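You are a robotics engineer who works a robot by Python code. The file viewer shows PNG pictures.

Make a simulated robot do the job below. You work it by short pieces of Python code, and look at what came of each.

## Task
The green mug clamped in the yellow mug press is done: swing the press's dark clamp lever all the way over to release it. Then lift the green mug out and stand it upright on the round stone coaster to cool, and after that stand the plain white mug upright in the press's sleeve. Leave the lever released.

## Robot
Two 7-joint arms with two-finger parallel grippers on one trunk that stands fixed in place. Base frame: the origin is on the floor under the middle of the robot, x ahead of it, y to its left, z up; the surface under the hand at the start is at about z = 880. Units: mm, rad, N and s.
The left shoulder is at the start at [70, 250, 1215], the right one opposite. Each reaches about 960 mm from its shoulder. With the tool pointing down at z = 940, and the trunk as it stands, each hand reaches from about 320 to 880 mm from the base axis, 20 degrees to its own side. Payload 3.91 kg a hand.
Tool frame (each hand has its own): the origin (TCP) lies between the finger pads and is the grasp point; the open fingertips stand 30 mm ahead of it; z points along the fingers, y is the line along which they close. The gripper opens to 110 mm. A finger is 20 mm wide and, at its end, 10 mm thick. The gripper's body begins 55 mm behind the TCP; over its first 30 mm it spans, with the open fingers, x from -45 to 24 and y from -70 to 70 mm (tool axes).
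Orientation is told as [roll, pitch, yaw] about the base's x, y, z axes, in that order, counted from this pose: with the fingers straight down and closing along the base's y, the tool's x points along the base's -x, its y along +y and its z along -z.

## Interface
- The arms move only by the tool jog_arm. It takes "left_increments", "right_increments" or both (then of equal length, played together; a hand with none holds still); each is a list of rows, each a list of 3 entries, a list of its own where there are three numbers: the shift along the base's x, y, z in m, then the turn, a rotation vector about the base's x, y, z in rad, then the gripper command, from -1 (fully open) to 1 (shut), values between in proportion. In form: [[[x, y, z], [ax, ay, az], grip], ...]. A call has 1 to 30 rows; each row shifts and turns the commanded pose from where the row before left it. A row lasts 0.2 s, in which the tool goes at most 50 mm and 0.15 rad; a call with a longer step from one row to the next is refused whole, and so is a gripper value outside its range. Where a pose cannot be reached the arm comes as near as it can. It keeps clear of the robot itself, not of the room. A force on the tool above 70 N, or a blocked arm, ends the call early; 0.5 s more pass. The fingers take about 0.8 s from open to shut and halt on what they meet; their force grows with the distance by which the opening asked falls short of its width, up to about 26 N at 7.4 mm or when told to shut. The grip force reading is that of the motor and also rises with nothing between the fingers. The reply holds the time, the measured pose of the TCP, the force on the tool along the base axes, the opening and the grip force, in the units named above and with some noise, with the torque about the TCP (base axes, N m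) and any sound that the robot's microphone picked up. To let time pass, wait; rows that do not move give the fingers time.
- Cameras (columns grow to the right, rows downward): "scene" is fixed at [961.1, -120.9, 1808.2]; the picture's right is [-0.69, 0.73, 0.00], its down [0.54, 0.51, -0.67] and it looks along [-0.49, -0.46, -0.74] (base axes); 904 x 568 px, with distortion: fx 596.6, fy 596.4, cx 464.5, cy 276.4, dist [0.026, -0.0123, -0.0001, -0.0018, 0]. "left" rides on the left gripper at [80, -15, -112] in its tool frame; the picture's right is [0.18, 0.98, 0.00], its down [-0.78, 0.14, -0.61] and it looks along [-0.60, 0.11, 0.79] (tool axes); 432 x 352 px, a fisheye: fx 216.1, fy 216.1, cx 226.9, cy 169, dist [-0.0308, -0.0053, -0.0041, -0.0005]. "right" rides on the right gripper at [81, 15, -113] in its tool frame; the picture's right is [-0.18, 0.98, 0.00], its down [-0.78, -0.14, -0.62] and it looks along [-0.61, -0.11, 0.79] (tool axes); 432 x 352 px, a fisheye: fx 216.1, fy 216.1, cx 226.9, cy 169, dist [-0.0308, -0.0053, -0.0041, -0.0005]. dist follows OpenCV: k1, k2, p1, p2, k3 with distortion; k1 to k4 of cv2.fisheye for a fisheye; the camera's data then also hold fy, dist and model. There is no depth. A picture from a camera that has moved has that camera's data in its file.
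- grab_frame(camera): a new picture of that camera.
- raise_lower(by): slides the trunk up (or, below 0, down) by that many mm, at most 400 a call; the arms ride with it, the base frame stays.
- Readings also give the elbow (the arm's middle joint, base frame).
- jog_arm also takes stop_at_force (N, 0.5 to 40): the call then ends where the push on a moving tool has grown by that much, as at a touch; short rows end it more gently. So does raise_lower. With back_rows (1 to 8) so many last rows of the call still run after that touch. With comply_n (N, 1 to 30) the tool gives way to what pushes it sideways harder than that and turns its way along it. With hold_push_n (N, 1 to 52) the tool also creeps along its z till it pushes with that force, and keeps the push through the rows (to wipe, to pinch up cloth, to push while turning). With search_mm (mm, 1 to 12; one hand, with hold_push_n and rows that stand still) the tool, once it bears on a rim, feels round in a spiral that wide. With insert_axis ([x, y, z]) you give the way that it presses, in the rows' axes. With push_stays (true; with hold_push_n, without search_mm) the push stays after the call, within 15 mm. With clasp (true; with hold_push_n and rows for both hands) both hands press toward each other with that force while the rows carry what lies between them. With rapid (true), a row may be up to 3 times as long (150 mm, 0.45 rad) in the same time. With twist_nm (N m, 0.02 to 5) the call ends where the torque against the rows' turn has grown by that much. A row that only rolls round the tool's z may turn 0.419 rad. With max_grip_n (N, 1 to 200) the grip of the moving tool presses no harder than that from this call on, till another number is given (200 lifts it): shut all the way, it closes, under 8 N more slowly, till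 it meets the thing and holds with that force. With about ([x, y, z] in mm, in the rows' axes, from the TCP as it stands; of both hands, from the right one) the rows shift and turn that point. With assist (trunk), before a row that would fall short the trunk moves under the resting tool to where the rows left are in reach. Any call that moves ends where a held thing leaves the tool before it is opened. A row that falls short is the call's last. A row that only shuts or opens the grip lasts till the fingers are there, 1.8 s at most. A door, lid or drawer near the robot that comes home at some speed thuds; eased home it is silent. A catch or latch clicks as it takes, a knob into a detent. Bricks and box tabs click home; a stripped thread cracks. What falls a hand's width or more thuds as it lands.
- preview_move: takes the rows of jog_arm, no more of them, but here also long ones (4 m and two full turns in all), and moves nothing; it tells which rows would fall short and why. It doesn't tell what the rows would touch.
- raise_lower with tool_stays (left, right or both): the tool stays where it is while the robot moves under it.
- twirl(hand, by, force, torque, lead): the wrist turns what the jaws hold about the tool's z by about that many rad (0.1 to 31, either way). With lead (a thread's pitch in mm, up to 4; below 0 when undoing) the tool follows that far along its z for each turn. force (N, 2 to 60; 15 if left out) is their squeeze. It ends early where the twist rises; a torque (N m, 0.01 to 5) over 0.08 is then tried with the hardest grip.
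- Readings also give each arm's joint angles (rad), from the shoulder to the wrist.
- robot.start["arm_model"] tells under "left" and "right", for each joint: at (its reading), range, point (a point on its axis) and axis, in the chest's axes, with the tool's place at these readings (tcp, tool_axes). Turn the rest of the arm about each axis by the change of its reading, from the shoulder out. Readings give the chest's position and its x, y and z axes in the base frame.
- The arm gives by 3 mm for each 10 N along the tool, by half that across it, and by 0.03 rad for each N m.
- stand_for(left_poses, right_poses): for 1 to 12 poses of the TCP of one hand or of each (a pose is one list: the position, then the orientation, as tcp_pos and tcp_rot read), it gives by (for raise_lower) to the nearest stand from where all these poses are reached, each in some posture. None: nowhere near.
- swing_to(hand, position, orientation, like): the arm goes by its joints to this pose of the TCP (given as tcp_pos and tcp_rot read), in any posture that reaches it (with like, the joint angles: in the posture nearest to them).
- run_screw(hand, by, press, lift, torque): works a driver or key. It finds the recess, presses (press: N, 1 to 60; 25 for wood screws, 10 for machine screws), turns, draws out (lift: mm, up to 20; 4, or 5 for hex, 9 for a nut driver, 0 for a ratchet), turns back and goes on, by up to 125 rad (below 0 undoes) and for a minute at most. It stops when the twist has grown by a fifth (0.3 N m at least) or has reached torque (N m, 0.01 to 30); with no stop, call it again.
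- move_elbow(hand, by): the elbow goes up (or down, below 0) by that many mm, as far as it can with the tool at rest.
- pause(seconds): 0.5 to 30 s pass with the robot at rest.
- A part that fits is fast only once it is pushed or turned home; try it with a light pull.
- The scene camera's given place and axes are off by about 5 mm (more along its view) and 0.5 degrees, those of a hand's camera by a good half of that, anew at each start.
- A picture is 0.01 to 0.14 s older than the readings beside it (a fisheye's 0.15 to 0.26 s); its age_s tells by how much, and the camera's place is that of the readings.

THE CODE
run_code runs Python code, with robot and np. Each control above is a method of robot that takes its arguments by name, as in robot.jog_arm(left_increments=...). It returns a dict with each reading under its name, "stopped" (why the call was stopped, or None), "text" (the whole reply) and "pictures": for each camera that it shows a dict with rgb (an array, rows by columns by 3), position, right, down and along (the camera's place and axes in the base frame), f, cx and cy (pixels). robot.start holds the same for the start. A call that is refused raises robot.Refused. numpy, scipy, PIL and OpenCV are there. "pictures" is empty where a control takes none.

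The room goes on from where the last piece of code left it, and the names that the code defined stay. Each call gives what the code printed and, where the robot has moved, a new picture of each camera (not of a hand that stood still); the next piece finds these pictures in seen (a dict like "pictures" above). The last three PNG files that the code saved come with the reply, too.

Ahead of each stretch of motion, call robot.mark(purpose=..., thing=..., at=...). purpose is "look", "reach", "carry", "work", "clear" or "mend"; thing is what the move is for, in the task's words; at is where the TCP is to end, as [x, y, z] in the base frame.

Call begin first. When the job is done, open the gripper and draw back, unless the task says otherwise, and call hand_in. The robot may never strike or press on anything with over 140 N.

Request:
begin()

```text
The code runs in /workdir/runs/start0.
clock: 0.0
left_tcp_pos: [599.3, -81.8, 1242.6]
left_tcp_rot: [0.002, 0.0, 0.0]
left_contact_force: [-0.2, 0.4, 0.0]
left_moment: [-0.05, -0.02, 0.02]
left_grip_width: 110.1
left_grasp_force: 0.1
left_joint angles: [1.705, -0.002, -1.147, 1.213, 1.548, -2.012, 1.241]
left_elbow: [459.2, 232.4, 1276.3]
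right_tcp_pos: [207.4, -661.7, 1339.4]
right_tcp_rot: [0.001, 0.003, 0.0]
right_contact_force: [0.3, -0.4, -0.1]
right_moment: [0.02, -0.01, -0.03]
right_grip_width: 110.0
right_grasp_force: 0.0
right_joint angles: [2.37, 0.12, 1.241, 1.716, 0.763, 1.611, 1.15]
right_elbow: [341.6, -315.4, 1501.8]
trunk travel left (down, up): [-650.0, 290.0]
chest position: [3.9, -0.6, 1214.5]
chest axes: [[1.0, 0.0, -0.0037], [0.0, 1.0, 0.0016], [0.0037, -0.0016, 1.0]]
at 0 s; pictures: scene, right, left
```

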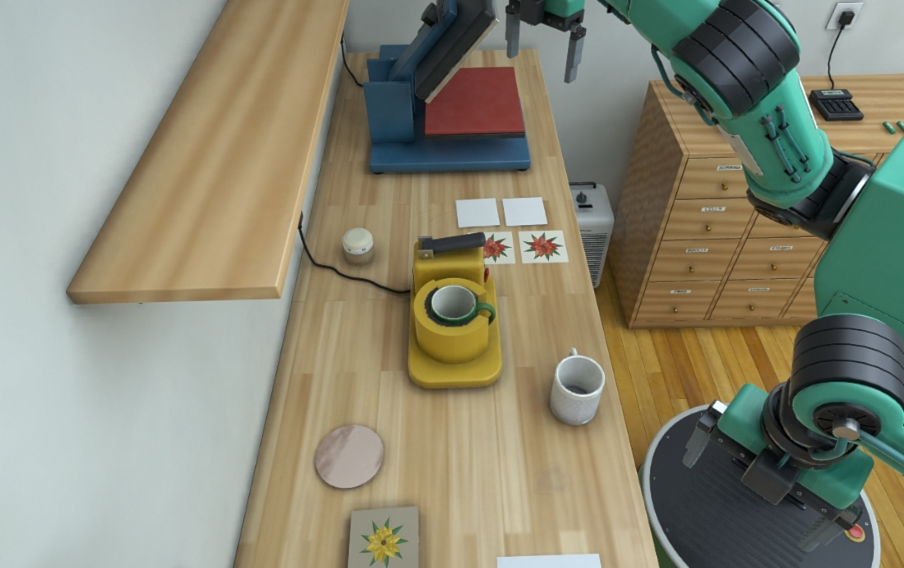

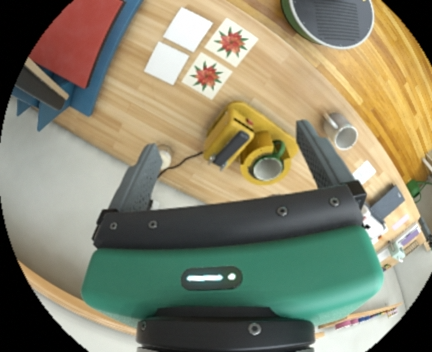

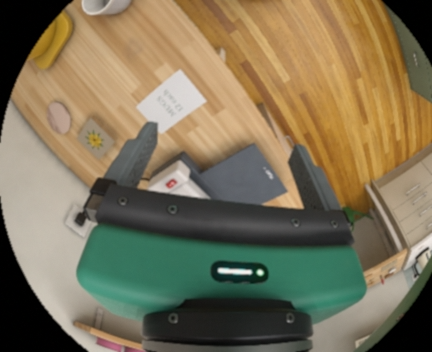

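```python
import numpy as np, cv2
from PIL import Image
S=robot.start
print(S.keys())
for k,p in S['pictures'].items():
    print(k,{a:b for a,b in p.items() if a!='rgb'})
print(S['arm_model'])
def crop(p,box,s,name):
    im=Image.fromarray(np.asarray(p['rgb']).astype(np.uint8)).crop(box)
    im=im.resize((im.width*s,im.height*s),Image.LANCZOS); im.save(name)
P0=S['pictures']
crop(P0['scene'],(390,210,530,400),6,'a.png')
crop(P0['scene'],(290,320,630,510),3,'b.png')
crop(P0['right'],(180,80,380,210),6,'c.png')
```

```text
dict_keys(['stopped', 'text', 'clock', 'left_tcp_pos', 'left_tcp_rot', 'left_contact_force', 'left_moment', 'left_grip_width', 'left_grasp_force', 'left_joint angles', 'left_elbow', 'right_tcp_pos', 'right_tcp_rot', 'right_contact_force', 'right_moment', 'right_grip_width', 'right_grasp_force', 'right_joint angles', 'right_elbow', 'trunk travel left (down, up)', 'chest position', 'chest axes', 'pictures', 'arm_model'])
scene {'position': array([ 961.1, -120.9, 1808.2]), 'right': array([-0.6858,  0.7278,  0.    ]), 'down': array([ 0.5377,  0.5067, -0.6739]), 'along': array([-0.4905, -0.4622, -0.7388]), 'f': 596.6, 'cx': 464.5, 'cy': 276.4, 'fy': 596.4, 'dist': array([ 0.026 , -0.0123, -0.0001, -0.0018,  0.    ]), 'model': 'radial', 'age_s': 0.026}
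right {'position': array([ 127.1, -646.7, 1451.6]), 'right': array([1.788e-01, 9.839e-01, 7.000e-04]), 'down': array([ 0.7765, -0.1416,  0.6139]), 'along': array([ 0.6042, -0.1093, -0.7893]), 'f': 216.1, 'cx': 226.9, 'cy': 169.0, 'fy': 216.1, 'dist': array([-0.0308, -0.0053, -0.0041, -0.0005]), 'model': 'fisheye', 'age_s': 0.244}
left {'position': array([ 517.1,  -96.6, 1353.3]), 'right': array([-0.1792,  0.9838,  0.002 ]), 'down': array([0.7761, 0.1402, 0.6147]), 'along': array([ 0.6045,  0.1117, -0.7887]), 'f': 216.1, 'cx': 226.9, 'cy': 169.0, 'fy': 216.1, 'dist': array([-0.0308, -0.0053, -0.0041, -0.0005]), 'model': 'fisheye', 'age_s': 0.165}
{'left': {'at': [1.70484, -0.00209, -1.14738, 1.21335, 1.54863, -2.01254, 1.24023], 'range': [[-1.15192, 2.96706], [-0.40143, 2.56563], [-2.56563, 2.56563], [0.03491, 2.51327], [-2.86234, 2.86234], [-2.00713, 2.00713], [-3.00197, 3.00197]], 'point': [[65.5, 176.3, 0.3], [65.5, 251.9, 0.2], [184.4, 251.7, 16.7], [460.6, 233.0, 63.3], [514.1, 138.2, 114.0], [587.5, -76.7, 222.3], [587.9, -76.8, 167.3]], 'axis': [[0.0, -1.0, 0.0016], [-0.1373, 0.0016, 0.9905], [-0.9905, 0.0018, -0.1374], [0.1244, -0.4123, -0.9025], [-0.2919, 0.8541, -0.4305], [-0.9453, -0.3261, -0.0059], [-0.0066, 0.0012, 1.0]], 'slides': [False, False, False, False, False, False, False], 'tcp': [588.8, -76.9, 32.3], 'tool_axes': [[-1.0, -0.0016, -0.0066], [-0.0016, 1.0, -0.0012], [0.0066, -0.0012, -1.0]]}, 'right': {'at': [2.36963, 0.12078, 1.24041, 1.71583, 0.76201, 1.61146, 1.14947], 'range': [[-1.15192, 2.96706], [-0.40143, 2.56563], [-2.56563, 2.56563], [0.03491, 2.51327], [-2.86234, 2.86234], [-2.00713, 2.00713], [-3.00197, 3.00197]], 'point': [[65.5, -172.5, 0.9], [65.5, -248.1, 1.0], [148.3, -262.4, 86.7], [335.2, -314.6, 289.5], [299.5, -427.6, 308.8], [196.6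, -657.0, 318.9], [197.0, -657.1, 263.9]], 'axis': [[0.0, -1.0, 0.0016], [0.7191, -0.0011, -0.6949], [0.6898, -0.1194, 0.7141], [0.6531, -0.3231, -0.6849], [-0.4089, -0.9117, 0.0401], [0.9125, -0.409, 0.0068], [0.0064, -0.0023, -1.0]], 'slides': [False, False, False, False, False, False, False], 'tcp': [197.9, -657.4, 128.9], 'tool_axes': [[-1.0, -0.0001, -0.0064], [-0.0001, 1.0, -0.0023], [0.0064, -0.0023, -1.0]]}}
at 0 s; pictures: a.png, b.png, c.png
```

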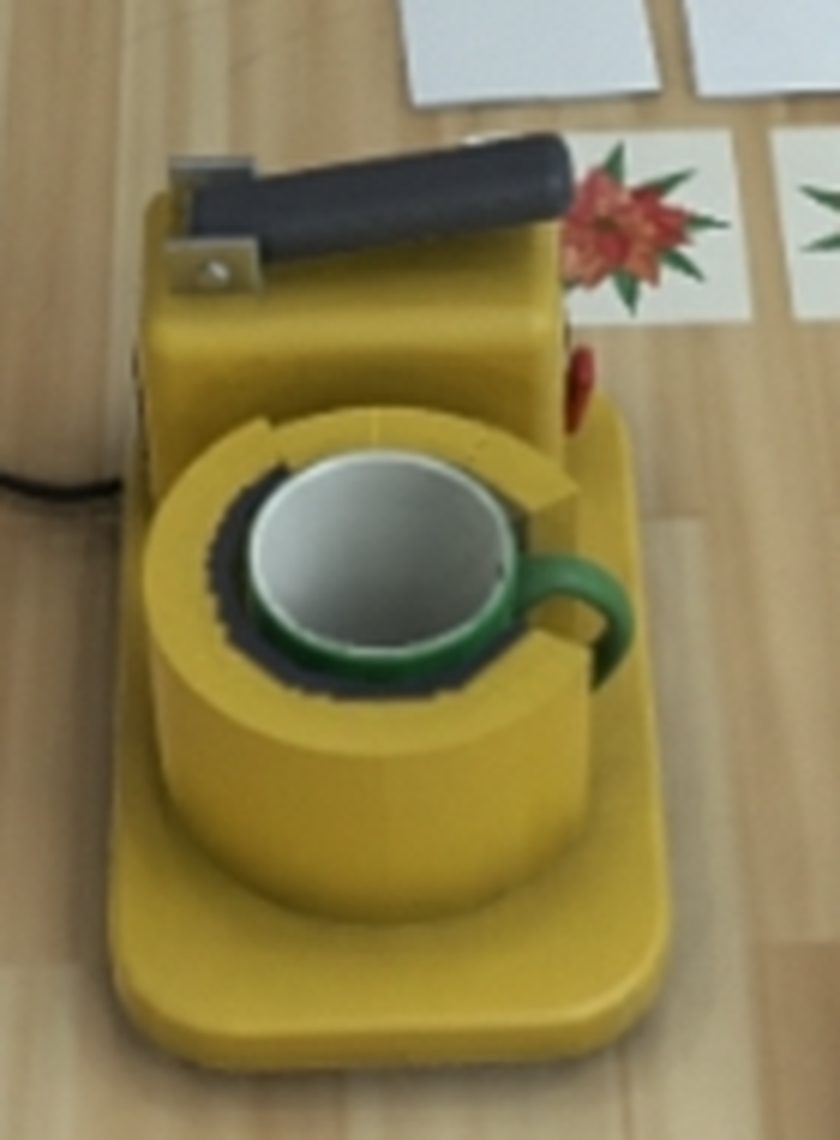

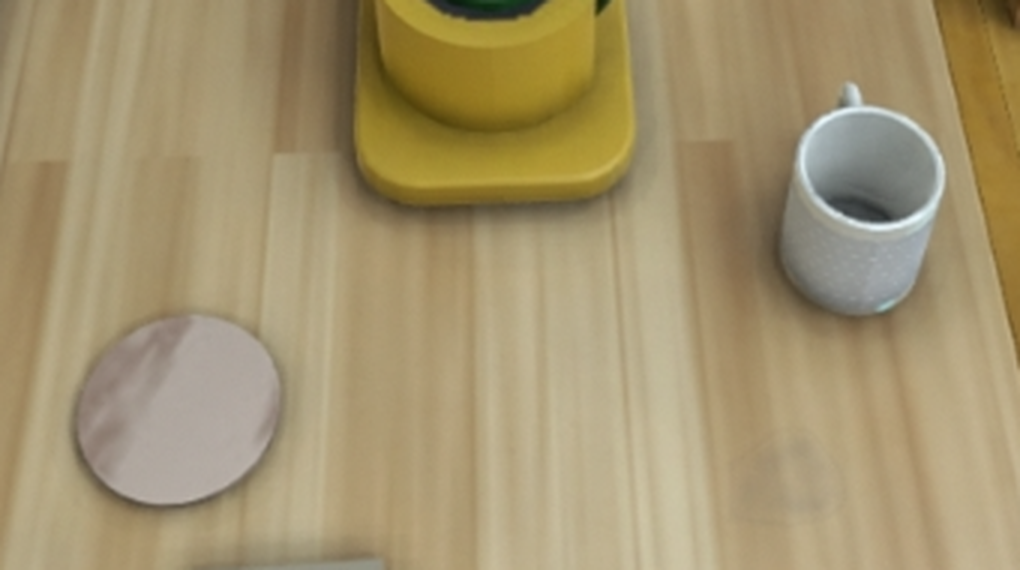

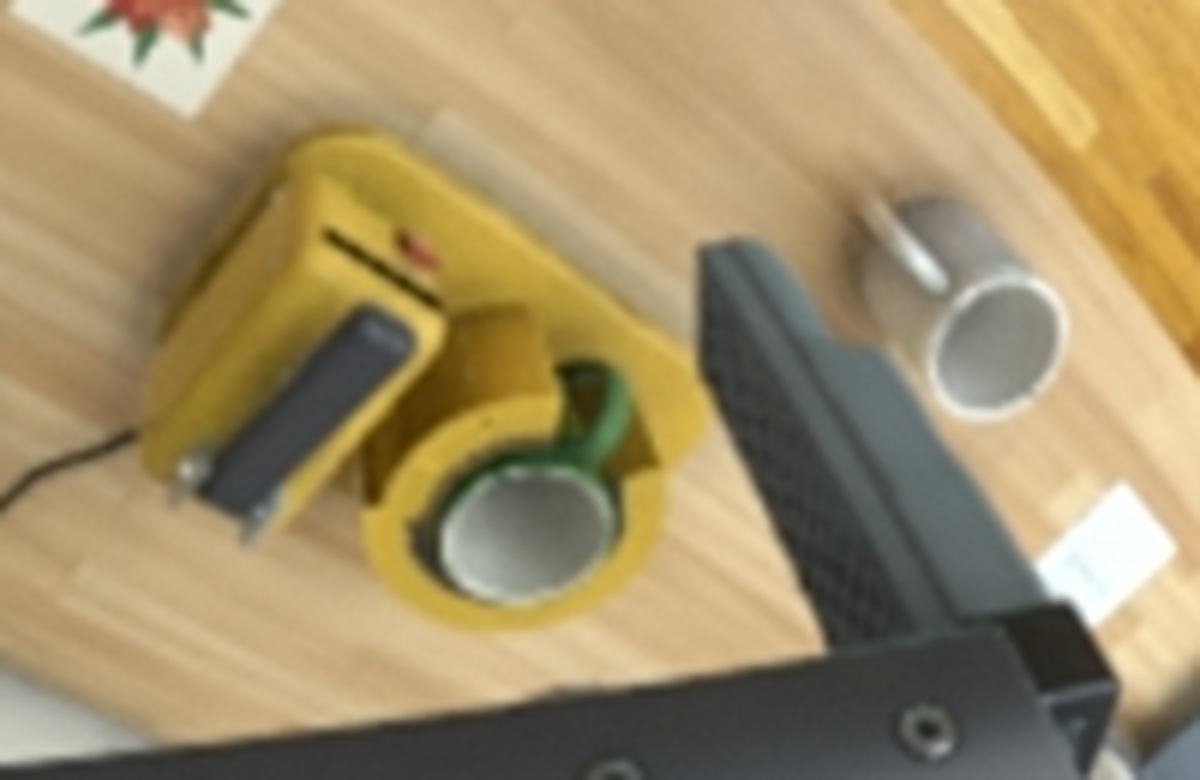

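```python
from scipy.spatial.transform import Rotation as Rot
from scipy.optimize import least_squares
np.set_printoptions(precision=2,suppress=True)
def KD(p):
    return np.array([[p['f'],0,p['cx']],[0,p.get('fy',p['f']),p['cy']],[0,0,1.]]),np.array(p['dist'],float)
def Rc(p): return np.array([p['right'],p['down'],p['along']]).T
def ray(p,u,v):
    K,D=KD(p); pt=np.array([[[u,v]]],float)
    n=(cv2.fisheye.undistortPoints(pt,K,D) if p['model']=='fisheye' else cv2.undistortPoints(pt,K,D))[0,0]
    d=Rc(p)@np.array([n[0],n[1],1]); return np.array(p['position']),d/np.linalg.norm(d)
def onz(p,u,v,z):
    o,d=ray(p,u,v); return o+d*(z-o[2])/d[2]
def proj(p,X):
    X=np.atleast_2d(np.array(X,float)); K,D=KD(p)
    c=(X-p['position'])@Rc(p)
    if p['model']=='fisheye':
        r=np.hypot(c[:,0],c[:,1]); th=np.arctan2(r,c[:,2])
        td=th*(1+D[0]*th**2+D[1]*th**4+D[2]*th**6+D[3]*th**8)
        return np.c_[K[0,0]*td*c[:,0]/r+K[0,2],K[1,1]*td*c[:,1]/r+K[1,2]]
    return cv2.projectPoints(c,np.zeros(3),np.zeros(3),K,D)[0][:,0]
def tri(*obs):
    A=np.zeros((3,3));b=np.zeros(3);rs=[]
    for p,u,v in obs:
        o,d=ray(p,u,v);M=np.eye(3)-np.outer(d,d);A+=M;b+=M@o;rs.append((o,M))
    X=np.linalg.solve(A,b); return X,[round(float(np.linalg.norm(M@(X-o))),1) for o,M in rs]
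sc,rt,lf=P0['scene'],P0['right'],P0['left']
def A_(x,y): return (sc,390+(x+.5)/6-.5,210+(y+.5)/6-.5)
def B_(x,y): return (sc,290+(x+.5)/3-.5,320+(y+.5)/3-.5)
def C_(x,y): return (rt,180+(x+.5)/6-.5,80+(y+.5)/6-.5)
print('green rim',tri(A_(382,553),C_(527,535)))
print('white rim',tri(B_(870,166),C_(997,347)))
print('lever tip top',tri(A_(555,160),C_(388,325)))
print('pivot near',tri(A_(213,272),C_(262,520)))
print('red',tri(A_(582,385),C_(418,250)))
print('card corner',tri(A_(752,320),(rt,258.5,39)))
print('card corner2',tri((sc,568.5,262),(rt,258.5,39)),tri((sc,515.3,263.3),C_(190,118)))
print('coaster',tri(B_(178,409),(lf,59,118)), onz(*B_(178,409),886))
for n,uv in dict(edgeA=(538,50),edgeB=(658,567),wallA=(236,567),wallB=(350,52),baseFL=(408,387),baseFR=(501,385),timer=(358,255)).items(): print(n,onz(sc,*uv,880))
crop(lf,(0,0,220,200),5,'a.png')
crop(rt,(130,0,300,130),6,'b.png')
crop(sc,(430,180,600,290),6,'c.png')
```

```text
green rim (array([ 485.77, -600.01, 1004.5 ]), [3.2, 3.2])
white rim (array([ 439.72, -358.03,  973.76]), [4.4, 4.4])
lever tip top (array([ 354.2 , -648.8 , 1038.47]), [0.8, 0.8])
pivot near (array([ 446.99, -710.76, 1016.87]), [4.0, 4.0])
red (array([ 363.38, -629.63,  958.11]), [3.3, 3.3])
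card corner (array([ 202.12, -613.02,  875.21]), [53.2, 53.2])
card corner2 (array([ 165.71, -569.24,  882.92]), [4.1, 4.1]) (array([ 282.04, -674.47,  921.13]), [47.6, 47.6])
coaster (array([ 771.48, -555.94,  890.53]), [4.3, 4.3]) [ 767.98 -562.29  886.  ]
edgeA [ -531.91 -1203.43   880.  ]
edgeB [ 567.6  -104.99  880.  ]
wallA [ 986.29 -551.14  880.  ]
wallB [ -109.33 -1629.39   880.  ]
baseFL [ 610.59 -590.74  880.  ]
baseFR [ 492.78 -471.58  880.  ]
timer [ 457.73 -913.22  880.  ]
at 0 s; pictures: a.png, b.png, c.png
```

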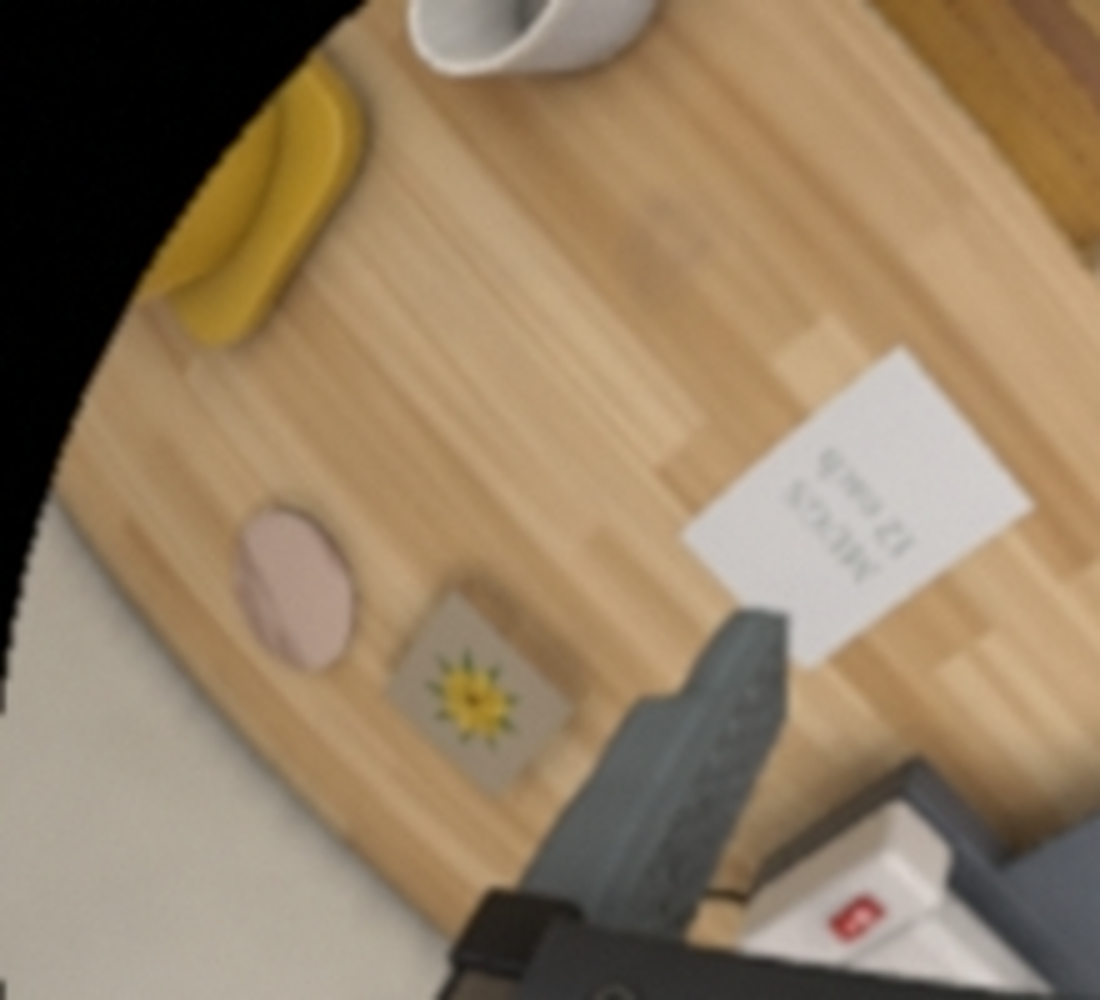

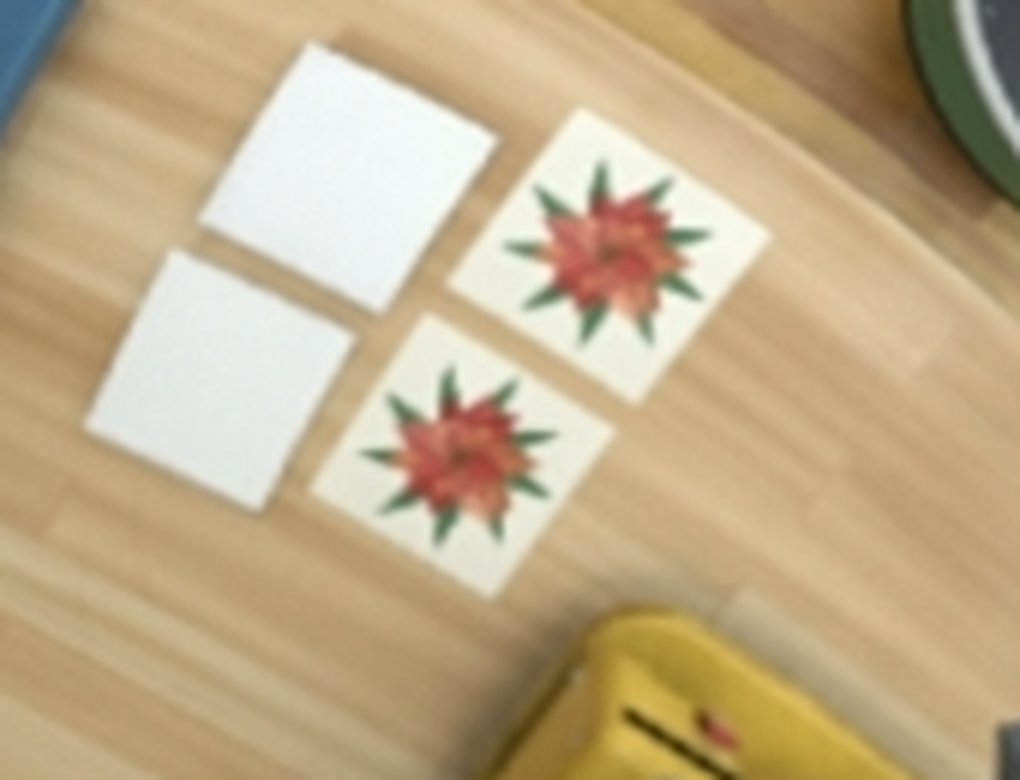

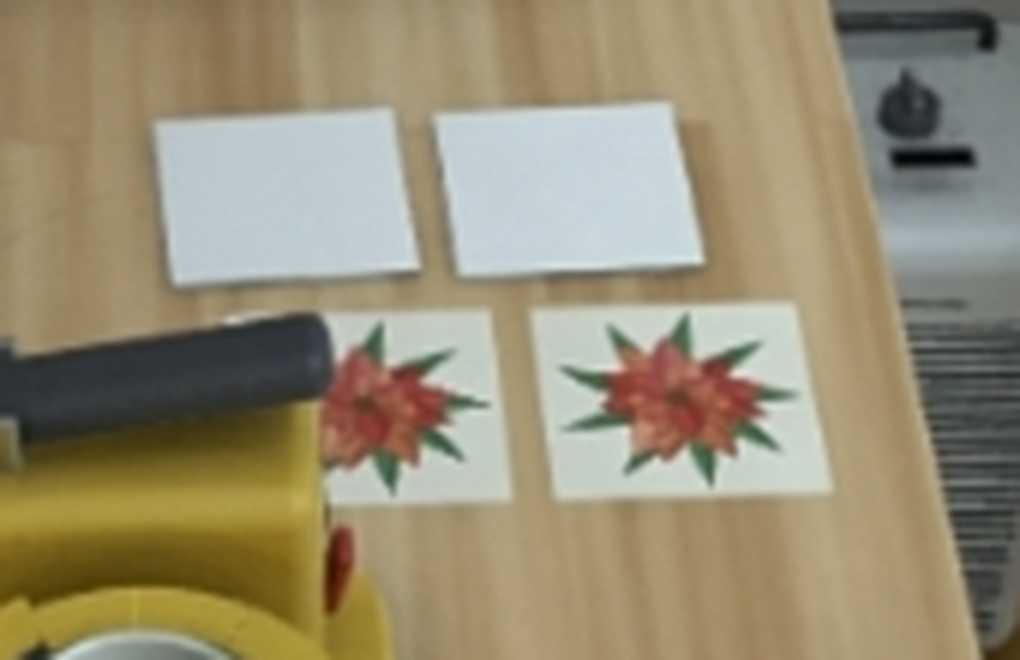

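```python
def R2(x,y): return (130+(x+.5)/6-.5,0+(y+.5)/6-.5)
def S2(x,y): return (430+(x+.5)/6-.5,180+(y+.5)/6-.5)
def L2(x,y): return ((x+.5)/5-.5,(y+.5)/5-.5)
pairs=[(S2(834,492),R2(773,235)),(S2(794,302),R2(583,105)),(S2(529,307),R2(445,284)),(S2(554,499),R2(636,406)),(S2(514,500),R2(617,431)),(S2(492,308),R2(425,312)),
(S2(705,263),R2(498,139)),(S2(671,102),R2(309,41)),(S2(433,114),R2(197,219)),(S2(459,276),R2(380,315)),(S2(420,268),R2(356,337)),(S2(392,108),R2(174,248)),(S2(153,122),R2(83,427)),(S2(173,285),R2(258,512))]
for a,b in pairs: print(tri((sc,*a),(rt,*b)))
pl=[((497,557),L2(680,537)),((599,553.5),L2(903,345)),((418,507),L2(455,590)),((351,510),L2(388,685)),((383,543),L2(474,698)),(B_(178,409)[1:],L2(295,588))]
for a,b in pl: print('L',tri((sc,*a),(lf,*b)))
U=np.array([1,1,0])/2**.5; N=np.array([-1,1,0])/2**.5; Z=np.array([0,0,1.])
def T(X): return np.array([X@U,X@N,X[2]])
for uv in [(236,567),(262,440),(300,260),(350,52),(658,567),(600,310),(538,50)]: print(uv,T(onz(sc,*uv,880)))
for uv in [(68,292),(228,0),(75,303)]:
    o,d=ray(sc,*uv); X=o+d*(-1090-o@N)/(d@N); print('shelf wall',T(X))
zs=X[2]
for uv in [(281,298),(281,288),(350,0)]: print('shelf front',T(onz(sc,*uv,zs)),T(onz(sc,*uv,zs+20)))
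for X in ([485.77,-600.01,1004.5],[439.72,-358.03,973.76],[354.2,-648.8,1038.47],[446.99,-710.76,1016.87],[771.48,-555.94,890.53],[70,-250,1215]): print(T(np.array(X)))
```

```text
(array([ 165.01, -569.51,  883.48]), [4.0, 4.0])
(array([  95.05, -638.73,  884.09]), [2.9, 2.9])
(array([ 164.38, -710.39,  883.46]), [2.9, 2.9])
(array([ 235.05, -640.37,  883.04]), [3.4, 3.4])
(array([ 245.16, -650.49,  883.06]), [3.4, 3.4])
(array([ 174.71, -720.71,  883.73]), [3.6, 3.6])
(array([ 103.67, -675.24,  887.06]), [3.3, 3.3])
(array([  38.76, -742.48,  887.71]), [2.9, 2.9])
(array([ 106.28, -807.9 ,  885.58]), [2.5, 2.5])
(array([ 171.46, -739.67,  885.87]), [3.4, 3.4])
(array([ 178.92, -752.19,  886.97]), [3.0, 3.0])
(array([ 116.34, -820.61,  887.52]), [2.4, 2.4])
(array([ 185.18, -885.64,  885.4 ]), [2.5, 2.5])
(array([ 248.14, -815.47,  885.28]), [3.1, 3.1])
L (array([ 722.25, -280.46,  895.29]), [0.8, 0.8])
L (array([ 618.56, -176.83,  900.01]), [0.3, 0.3])
L (array([ 754.41, -410.67,  909.27]), [1.4, 1.4])
L (array([ 825.27, -483.  ,  898.41]), [3.4, 3.4])
L (array([ 823.68, -411.72,  904.13]), [1.3, 1.3])
L (array([ 770.36, -558.13,  888.2 ]), [3.2, 3.2])
(236, 567) [  307.7  -1087.12   880.  ]
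(262, 440) [  108.99 -1090.05   880.  ]
(300, 260) [ -310.56 -1092.47   880.  ]
(350, 52) [-1229.46 -1074.85   880.  ]
(658, 567) [ 327.11 -475.59  880.  ]
(600, 310) [-153.15 -471.4   880.  ]
(538, 50) [-1227.07  -474.83   880.  ]
shelf wall [  250.15 -1090.    1422.27]
shelf wall [ -325.69 -1090.    1422.63]
shelf wall [  251.27 -1090.    1409.09]
shelf front [ 250.98 -915.18 1409.09] [ 268.17 -907.66 1429.09]
shelf front [ 239.29 -917.24 1409.09] [ 257.07 -909.62 1429.09]
shelf front [-355.3  -914.16 1409.09] [-307.72 -906.69 1429.09]
[ -80.78 -767.76 1004.5 ]
[  57.76 -564.09  973.76]
[-208.31 -709.23 1038.47]
[-186.51 -818.65 1016.87]
[ 152.41 -938.63  890.53]
[-127.28 -226.27 1215.  ]
at 0 s; pictures: none, as the robot has not moved
```

```python
from scipy.spatial.transform import Slerp
R0=np.diag([-1.,1,-1])
def W(u,n,z): return u*U+n*N+z*Z
def rotm(rpy): return Rot.from_euler('xyz',rpy).as_matrix()@R0
def rpy(R): return Rot.from_matrix(R@R0).as_euler('xyz')
def ori(tilt,yaw=-45):
    # tilt>0: fingers lean away from the camera side
    return (Rot.from_euler('z',yaw,degrees=True)*Rot.from_euler('y',-tilt,degrees=True)).as_matrix()@R0
last=robot.start
def cur(): return np.array(last['right_tcp_pos'],float),rotm(last['right_tcp_rot'])
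def gcmd(w): return float(np.clip(1-2*w/110,-1,1))
def rows_from(poses,start=None):
    p,R=start if start else cur(); out=[]
    for q,Q,g in poses:
        out.append([list(map(float,(q-p)/1000)),list(map(float,Rot.from_matrix(Q@R.T).as_rotvec())),float(g)]); p,R=q,Q
    return out
def ease(t): return 0.5*t+0.5*(t*t*(3-2*t))
def line(p1,R1,g0,g1=None,vs=35,vr=0.11,start=None,n=None,via=None):
    p,R=start if start else cur(); g1=g0 if g1 is None else g1
    ang=Rot.from_matrix(R1@R.T).magnitude()
    ctrl=[p]+(list(via) if via is not None else [])+[p1]
    def bez(t):
        c=[np.array(x,float) for x in ctrl]
        while len(c)>1: c=[a*(1-t)+b*t for a,b in zip(c,c[1:])]
        return c[0]
    ts=np.linspace(0,1,200); pts=np.array([bez(t) for t in ts]); s=np.r_[0,np.cumsum(np.linalg.norm(np.diff(pts,axis=0),axis=1))]
    n=n or int(max(2,np.ceil(s[-1]/vs),np.ceil(ang/vr)))
    sl=Slerp([0,1],Rot.from_matrix([R,R1])); out=[]
    for i in range(1,n+1):
        e=min(1,ease(i/n)); t=np.interp(e*s[-1],s,ts) if s[-1]>1e-6 else e
        out.append((bez(t),sl(e).as_matrix(),g0+(g1-g0)*e))
    return out
def show(r):
    p=np.array(r['right_tcp_pos']);R=rotm(r['right_tcp_rot'])
    print('stop',r['stopped'],'| unz',T(p),'rpy',np.degrees(r['right_tcp_rot']),'F(unz)',T(np.array(r['right_contact_force'])),'M',T(np.array(r['right_moment'])),'w',r['right_grip_width'],'gf',r['right_grasp_force'],'q',r['right_joint angles'],'elbow',T(np.array(r['right_elbow'])))
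    for l in r['text'].split('\n'):
        if not l.startswith(('left_','right_','chest','trunk')): print('  ',l)
def go(poses,**k):
    global last
    last=robot.jog_arm(right_increments=rows_from(poses),**k); show(last); return last
R50=ori(50); print(T(R50[:,0]),T(R50[:,1]),T(R50[:,2]))
G=W(-206,-722,1027); PV=W(-205,-820,1014)
pre=G-R50[:,2]*110
ps=[(pre,R50,0),(G-R50[:,2]*16,R50,0)]
for th in (30,60,90,120,150,172):
    Rk=ori(max(0,50-(th-8)*0.6)); g=PV+100*(N*np.cos(np.radians(th))+Z*np.sin(np.radians(th)))
    ps.append((g-Rk[:,2]*16,Rk,0))
print(robot.preview_move(right_increments=rows_from(ps))['text'])
```

```text
[ 0.    0.64 -0.77] [ 1. -0.  0.] [-0.   -0.77 -0.64]
right hand would fall short: row 1 (row 1: joint 4 at its end (1 is at the shoulder); short by 4.0 mm and 0.017 rad; another posture of the arm reaches the last pose; with assist the robot looks for a place from which the rows are in reach)
at 0 s; pictures: scene
```

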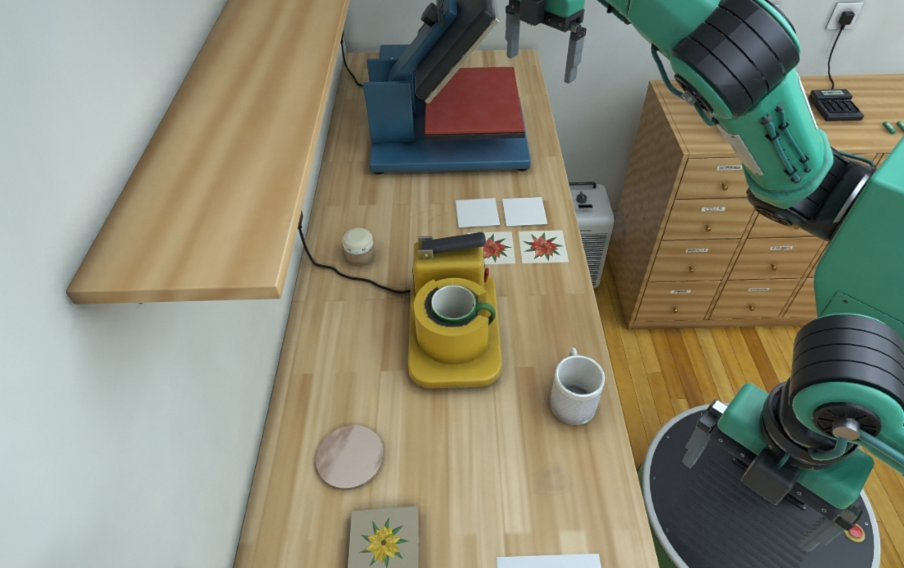

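```python
Rg=ori(35)
pre=G-Rg[:,2]*95
ps=[(pre,Rg,0),(G-Rg[:,2]*16,Rg,0)]
for th in (30,60,90,120,150,172):
    Rk=ori(max(0,35-(th-8)*0.45)); g=PV+100*(N*np.cos(np.radians(th))+Z*np.sin(np.radians(th)))
    ps.append((g-Rk[:,2]*16,Rk,0))
D=ori(0)
ps+=[(W(-205,-900,1130),D,0),(W(-81,-768,1100),D,0),(W(-81,-768,1017),D,0),(W(-81,-768,1130),D,0),(W(152,-939,1010),D,0),(W(152,-939,1100),D,0),(W(58,-564,1080),ori(0,45),0),(W(58,-564,985),ori(0,45),0),(W(58,-564,1130),ori(0,45),0),(W(-81,-768,1130),D,0)]
print(robot.preview_move(right_increments=rows_from(ps))['text'])
```

```text
right hand would fall short: row 13, 14, 15, 16, 17, 18 (row 13: joint 7 at its end (1 is at the shoulder); short by 70.0 mm and 0.0 rad; another posture of the arm reaches the last pose; with assist the robot looks for a place from which the rows are in reach)
at 0 s; pictures: scene
```

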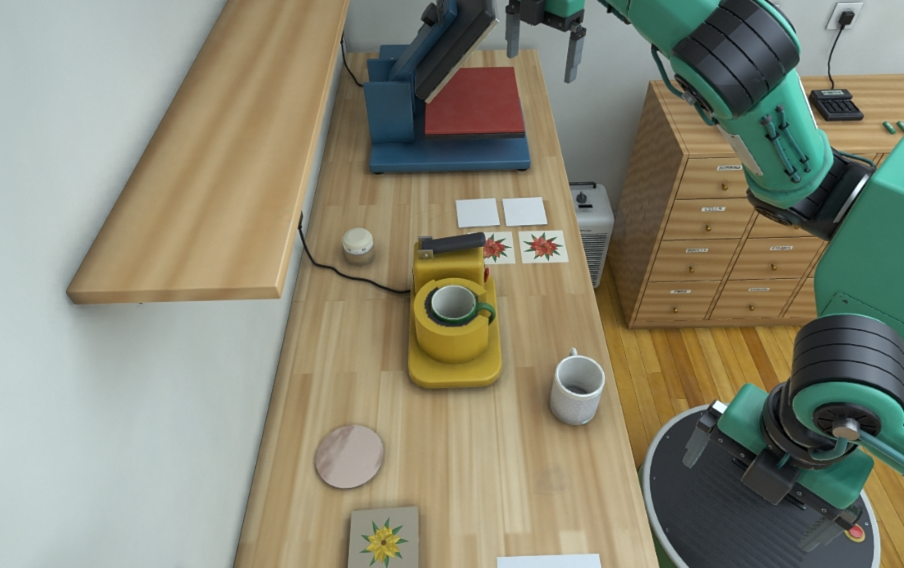

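```python
robot.mark(purpose="reach",thing="the press's dark clamp lever",at=list(map(float,G-Rg[:,2]*16)))
r=go(line(pre,Rg,-1,gcmd(62),via=[pre-Rg[:,2]*70]))
P1=r['pictures']
crop(P1['right'],(100,20,380,220),4,'a.png')
```

```text
stop None | unz [-206.97 -666.59 1108.1 ] rpy [  0.17 -35.12 -45.03] F(unz) [ 0.71 -0.28  0.6 ] M [ 0.02 -0.02  0.02] w 61.9 gf 0.1 q [2.053, -0.061, 1.691, 2.335, 1.936, 1.164, 1.477] elbow [ 129.19 -471.99 1398.5 ]
   clock: 3.0
   right joints allow a turn about the tool's z of: [2.443, -4.887]
Traceback (most recent call last):
  File "code6", line 4, in <module>
    crop(P1['right'],(100,20,380,220),4,'a.png')
         ~~^^^^^^^^^
KeyError: 'right'
at 3 s; pictures: scene, right
```

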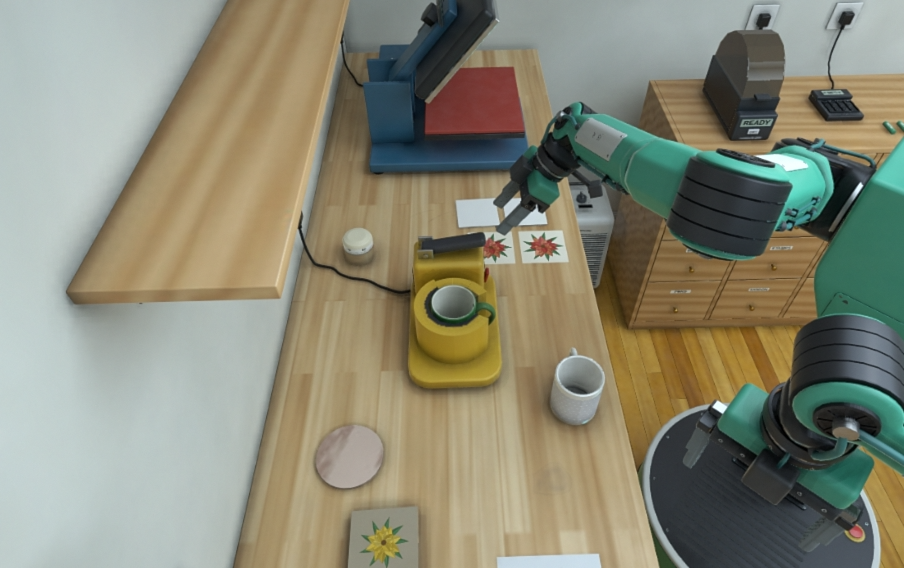

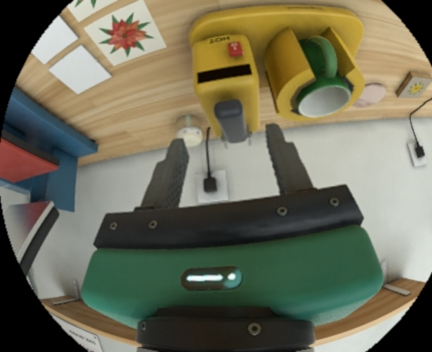

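```python
P1=dict(seen)
def grab(cam,n=4):
    ims=[]
    for i in range(n):
        p=robot.grab_frame(camera=cam)['pictures'][cam]; ims.append(np.asarray(p['rgb'],float))
    p=dict(p); p['rgb']=np.mean(ims,0); return p
r1=grab('right'); s1=grab('scene')
crop(r1,(180,0,380,160),6,'a.png')
crop(s1,(400,180,560,300),7,'b.png')
print({a:b for a,b in r1.items() if a!='rgb'})
```

```text
{'position': array([ 242.5, -514.5, 1152.5]), 'right': array([0.8 , 0.59, 0.1 ]), 'down': array([ 0.1 , -0.3 ,  0.95]), 'along': array([ 0.6 , -0.75, -0.3 ]), 'f': 216.1, 'cx': 226.9, 'cy': 169.0, 'fy': 216.1, 'dist': array([-0.03, -0.01, -0.  , -0.  ]), 'model': 'fisheye', 'age_s': 0.234}
at 3 s; pictures: a.png, b.png
```

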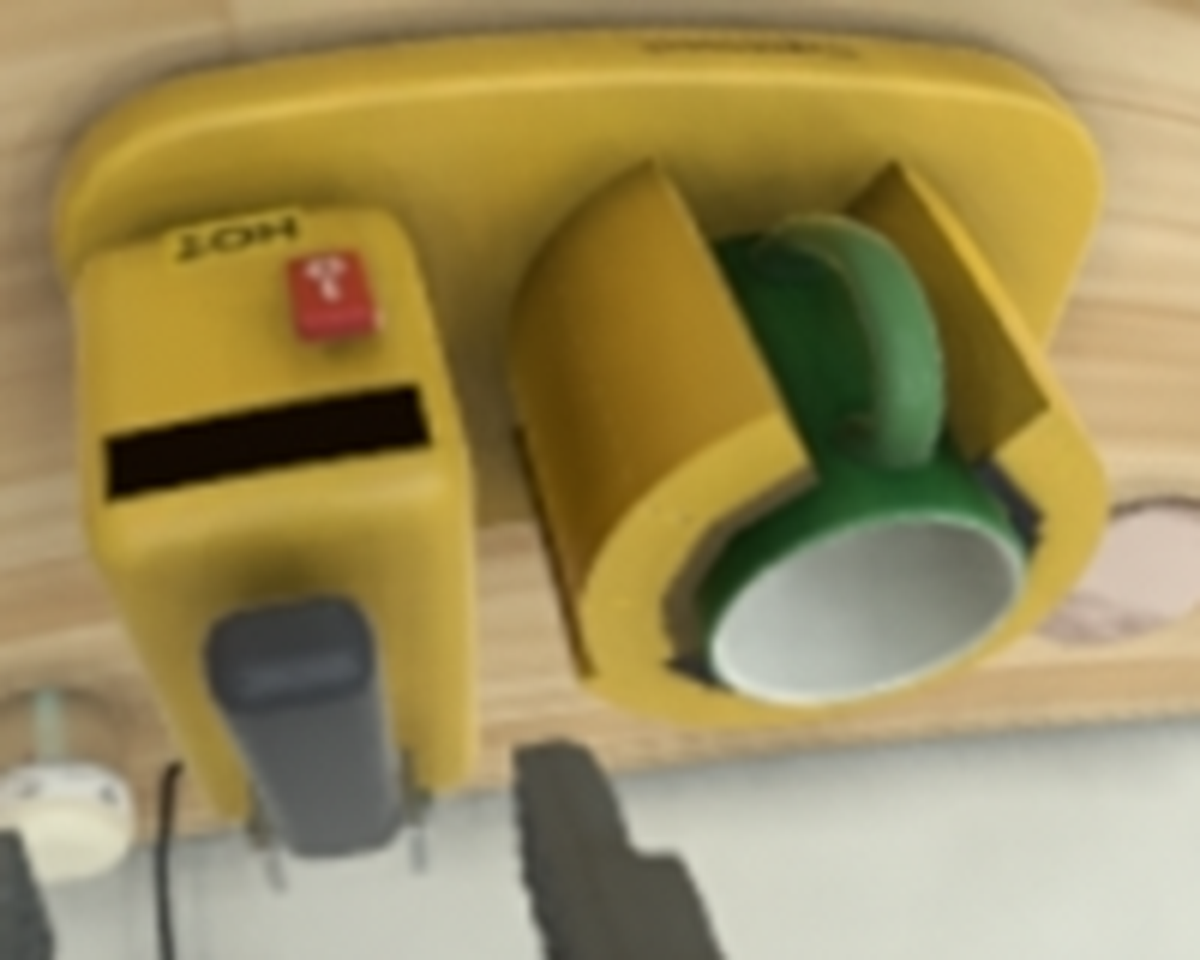

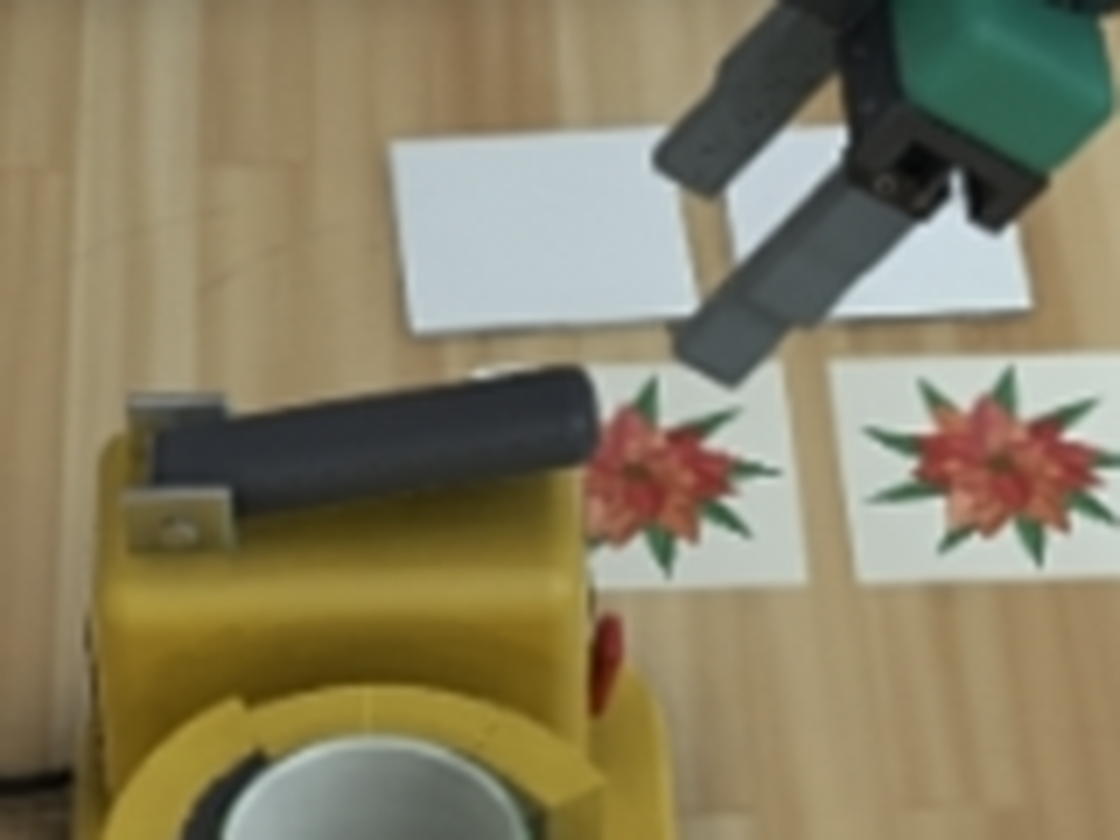

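```python
crop(r1,(20,0,190,110),6,'a.png')
crop(r1,(150,90,310,200),7,'b.png')
crop(r1,(330,50,432,130),8,'c.png')
```

```text
at 3 s; pictures: a.png, b.png, c.png
```

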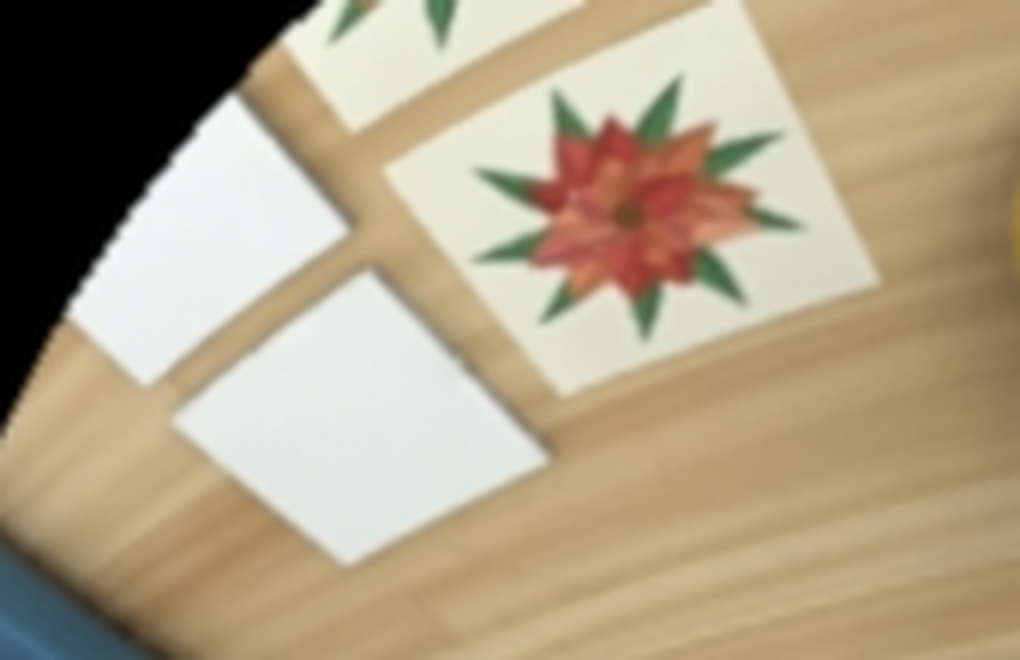

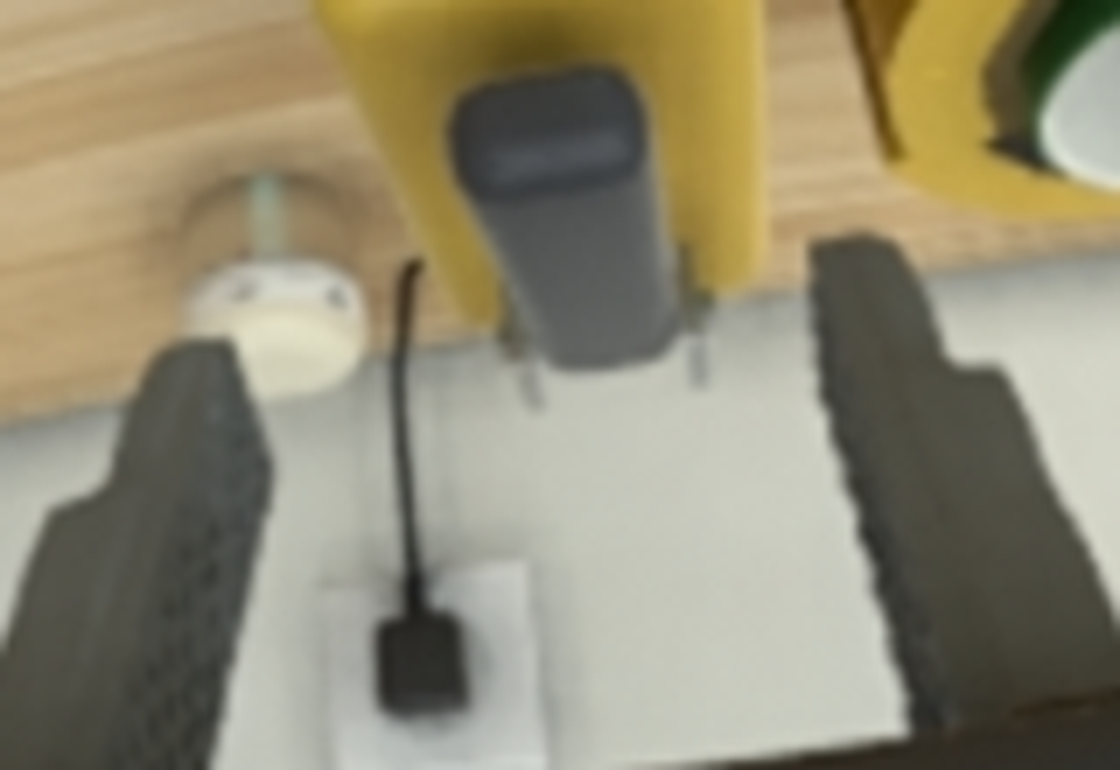

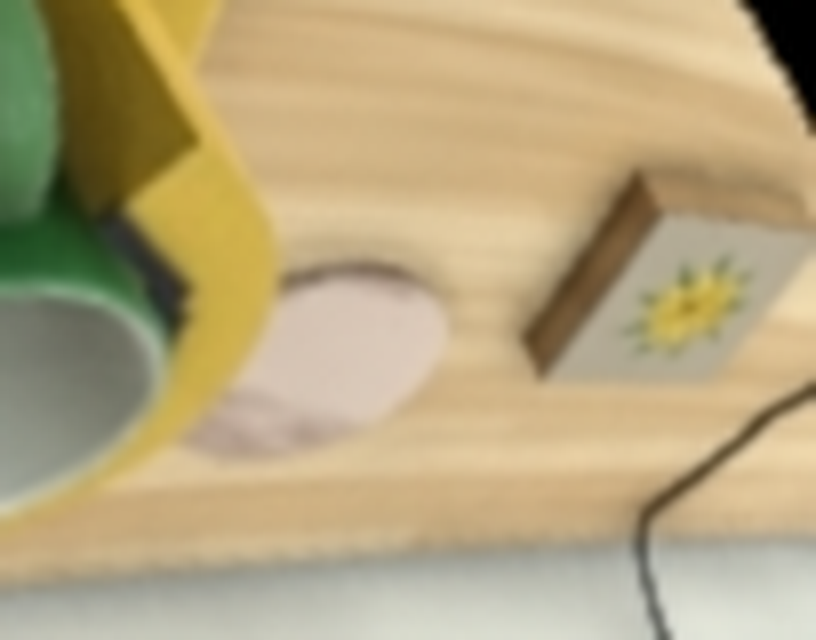

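```python
def cv(x0,y0,s): return lambda x,y:(x0+(x+.5)/s-.5,y0+(y+.5)/s-.5)
cA=cv(390,210,6); cB=cv(290,320,3); cC=cv(180,80,6); cD=cv(180,0,6); cE=cv(400,180,7); cF=cv(20,0,6); cG=cv(150,90,7); cH=cv(330,50,8)
cams={'s':(sc,'scene'),'r0':(rt,'right'),'r1':(r1,'right')}
pts={}
for i,(a,b) in enumerate(pairs): pts['c%d'%i]={'s':a,'r0':b}
pts['c2']['r1']=cF(356,134); pts['c5']['r1']=cF(381,169); pts['c8']['r1']=cF(146,388); pts['c9']['r1']=cF(352,231); pts['c10']['r1']=cF(370,267); pts['c11']['r1']=cF(170,421); pts['c12']['r1']=cF(347,569); pts['c13']['r1']=cF(553,461)
pts['cx']={'r0':R2(490,600),'r1':cF(883,284)}; pts['cy']={'r0':R2(308,490),'r1':cF(562,398)}
pts['fl']={'s':S2(368,405),'r0':R2(462,457),'r1':cF(628,213)}
pts['slotA']={'s':cA(578,489),'r0':cC(561,397),'r1':cD(780,410)}
pts['slotB']={'s':cA(590,645),'r0':cC(662,465),'r1':cD(1050,407)}
pts['slotBi']={'s':cA(533,628),'r1':cD(985,458)}
pts['slotAi']={'s':cA(528,516),'r1':cD(818,477)}
pts['slotAb']={'r0':cC(527,305),'r1':cD(654,158)}
pts['red']={'s':cE(610,660),'r0':cC(418,250),'r1':cD(333,297)}
pts['yfl']={'s':(383,543),'r1':cH(688,308)}
pts['brk+']={'s':cE(125,490),'r1':cG(700,388)}
pts['brk-']={'s':cE(130,396),'r1':cG(540,408)}
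pts['tip']={'s':cE(590,420),'r1':cG(548,135)}
p1,Rt1=cur()
def tp(x,y,z): return p1+Rt1@np.array([x,y,z])
known=[('r1',cG(232,340),tp(10,-31,30)),('r1',cG(810,243),tp(10,31,30)),('s',cE(692,368),tp(0,40,30)),('s',cE(682,180),tp(0,-32,30))]
def adj(p,x):
    q=dict(p); R=Rc(p); Rn=R@Rot.from_rotvec(x[3:6]).as_matrix()
    q['position']=np.array(p['position'])+R@x[:3]; q['right'],q['down'],q['along']=Rn.T; return q
def bundle(pts,known,flat=()):
    names=list(pts); X0=np.array([tri(*[(cams[c][0],*uv) for c,uv in pts[k].items()])[0] for k in names])
    def f(x):
        cc={k:adj(p,x[:6] if t=='scene' else x[6:12]) for k,(p,t) in cams.items()}
        X=x[13:].reshape(-1,3); res=[x[:3]/np.array([4,4,7]),x[3:6]/0.007,x[6:9]/2.5,x[9:12]/0.004]
        for k,Xi in zip(names,X):
            for c,uv in pts[k].items(): res.append((proj(cc[c],Xi)[0]-uv)/0.5)
            if k in flat: res.append([(Xi[2]-x[12])/0.5])
        for c,uv,Xk in known: res.append((proj(cc[c],Xk)[0]-uv)/1.0)
        return np.concatenate(res)
    s=least_squares(f,np.r_[np.zeros(12),880,X0.ravel()],loss='soft_l1',x_scale=np.r_[[1]*3,[.002]*3,[1]*3,[.002]*3,1,np.ones(X0.size)])
    x=s.x; cc={k:adj(p,x[:6] if t=='scene' else x[6:12]) for k,(p,t) in cams.items()}
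    print('scene',x[:3],np.degrees(x[3:6]),'hand',x[6:9],np.degrees(x[9:12]),'table',x[12])
    for k,Xi in zip(names,x[13:].reshape(-1,3)): print(k,T(Xi),[round(float(np.linalg.norm(proj(cc[c],Xi)[0]-uv)),1) for c,uv in pts[k].items()])
    for c,uv,Xk in known: print('known',c,proj(cc[c],Xk)[0]-uv)
    return x[:6],x[6:12]
flat=['c0','c1','c2','c3','c4','c5','cx','cy','fl']
xs,xh=bundle(pts,known,flat)
```

```text
scene [-0.36  2.86  1.87] [ 0.12 -0.26  0.33] hand [ 0.14 -2.16 -1.48] [-0.38  0.21  0.01] table 882.5635423681421
c0 [-284.47 -522.29  882.56] [0.2, 0.3]
c1 [-383.16 -521.91  882.59] [0.2, 0.2]
c2 [-384.09 -621.99  882.57] [0.2, 0.3, 0.3]
c3 [-284.86 -622.06  882.55] [0.1, 0.1]
c4 [-284.86 -636.36  882.56] [0.1, 0.1]
c5 [-384.42 -636.23  882.57] [0.2, 0.3, 0.1]
c6 [-402.8  -553.75  885.9 ] [0.1, 0.1]
c7 [-496.27 -555.44  886.51] [0.0, 0.0]
c8 [-494.39 -649.7   885.64] [0.2, 0.3, 0.2]
c9 [-400.44 -647.32  885.36] [0.2, 0.1, 0.1]
c10 [-404.04 -661.34  885.23] [0.3, 0.1, 0.2]
c11 [-496.55 -665.71  886.93] [0.2, 0.3, 0.1]
c12 [-493.59 -760.38  886.11] [0.3, 0.3, 0.3]
c13 [-399.5  -755.29  885.48] [0.2, 0.1, 0.2]
cx [-285.34 -736.    882.52] [0.2, 0.1]
cy [-384.88 -735.63  882.58] [0.2, 0.1]
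fl [-334.9  -685.06  882.57] [0.1, 0.2, 0.1]
slotA [-108.17 -710.71  995.58] [0.4, 0.3, 0.4]
slotB [ -47.88 -710.11  996.18] [0.6, 0.1, 0.5]
slotBi [ -57.08 -727.3   994.98] [0.3, 0.2]
slotAi [ -97.45 -727.27  998.57] [0.6, 0.4]
slotAb [-106.7  -713.88  908.  ] [0.2, 0.1]
red [-185.96 -704.84  957.99] [0.2, 0.2, 0.1]
yfl [ 287.56 -880.94  899.27] [0.0, 0.0]
brk+ [-186.92 -833.59 1027.54] [0.2, 0.1]
brk- [-221.76 -832.92 1027.25] [0.6, 0.4]
tip [-203.67 -710.79 1036.53] [1.5, 0.3]
known r1 [ 0.8  -0.62]
known r1 [-0.56  0.3 ]
known s [2.09 0.71]
known s [0.66 0.69]
at 3 s; pictures: none, as the robot has not moved
```

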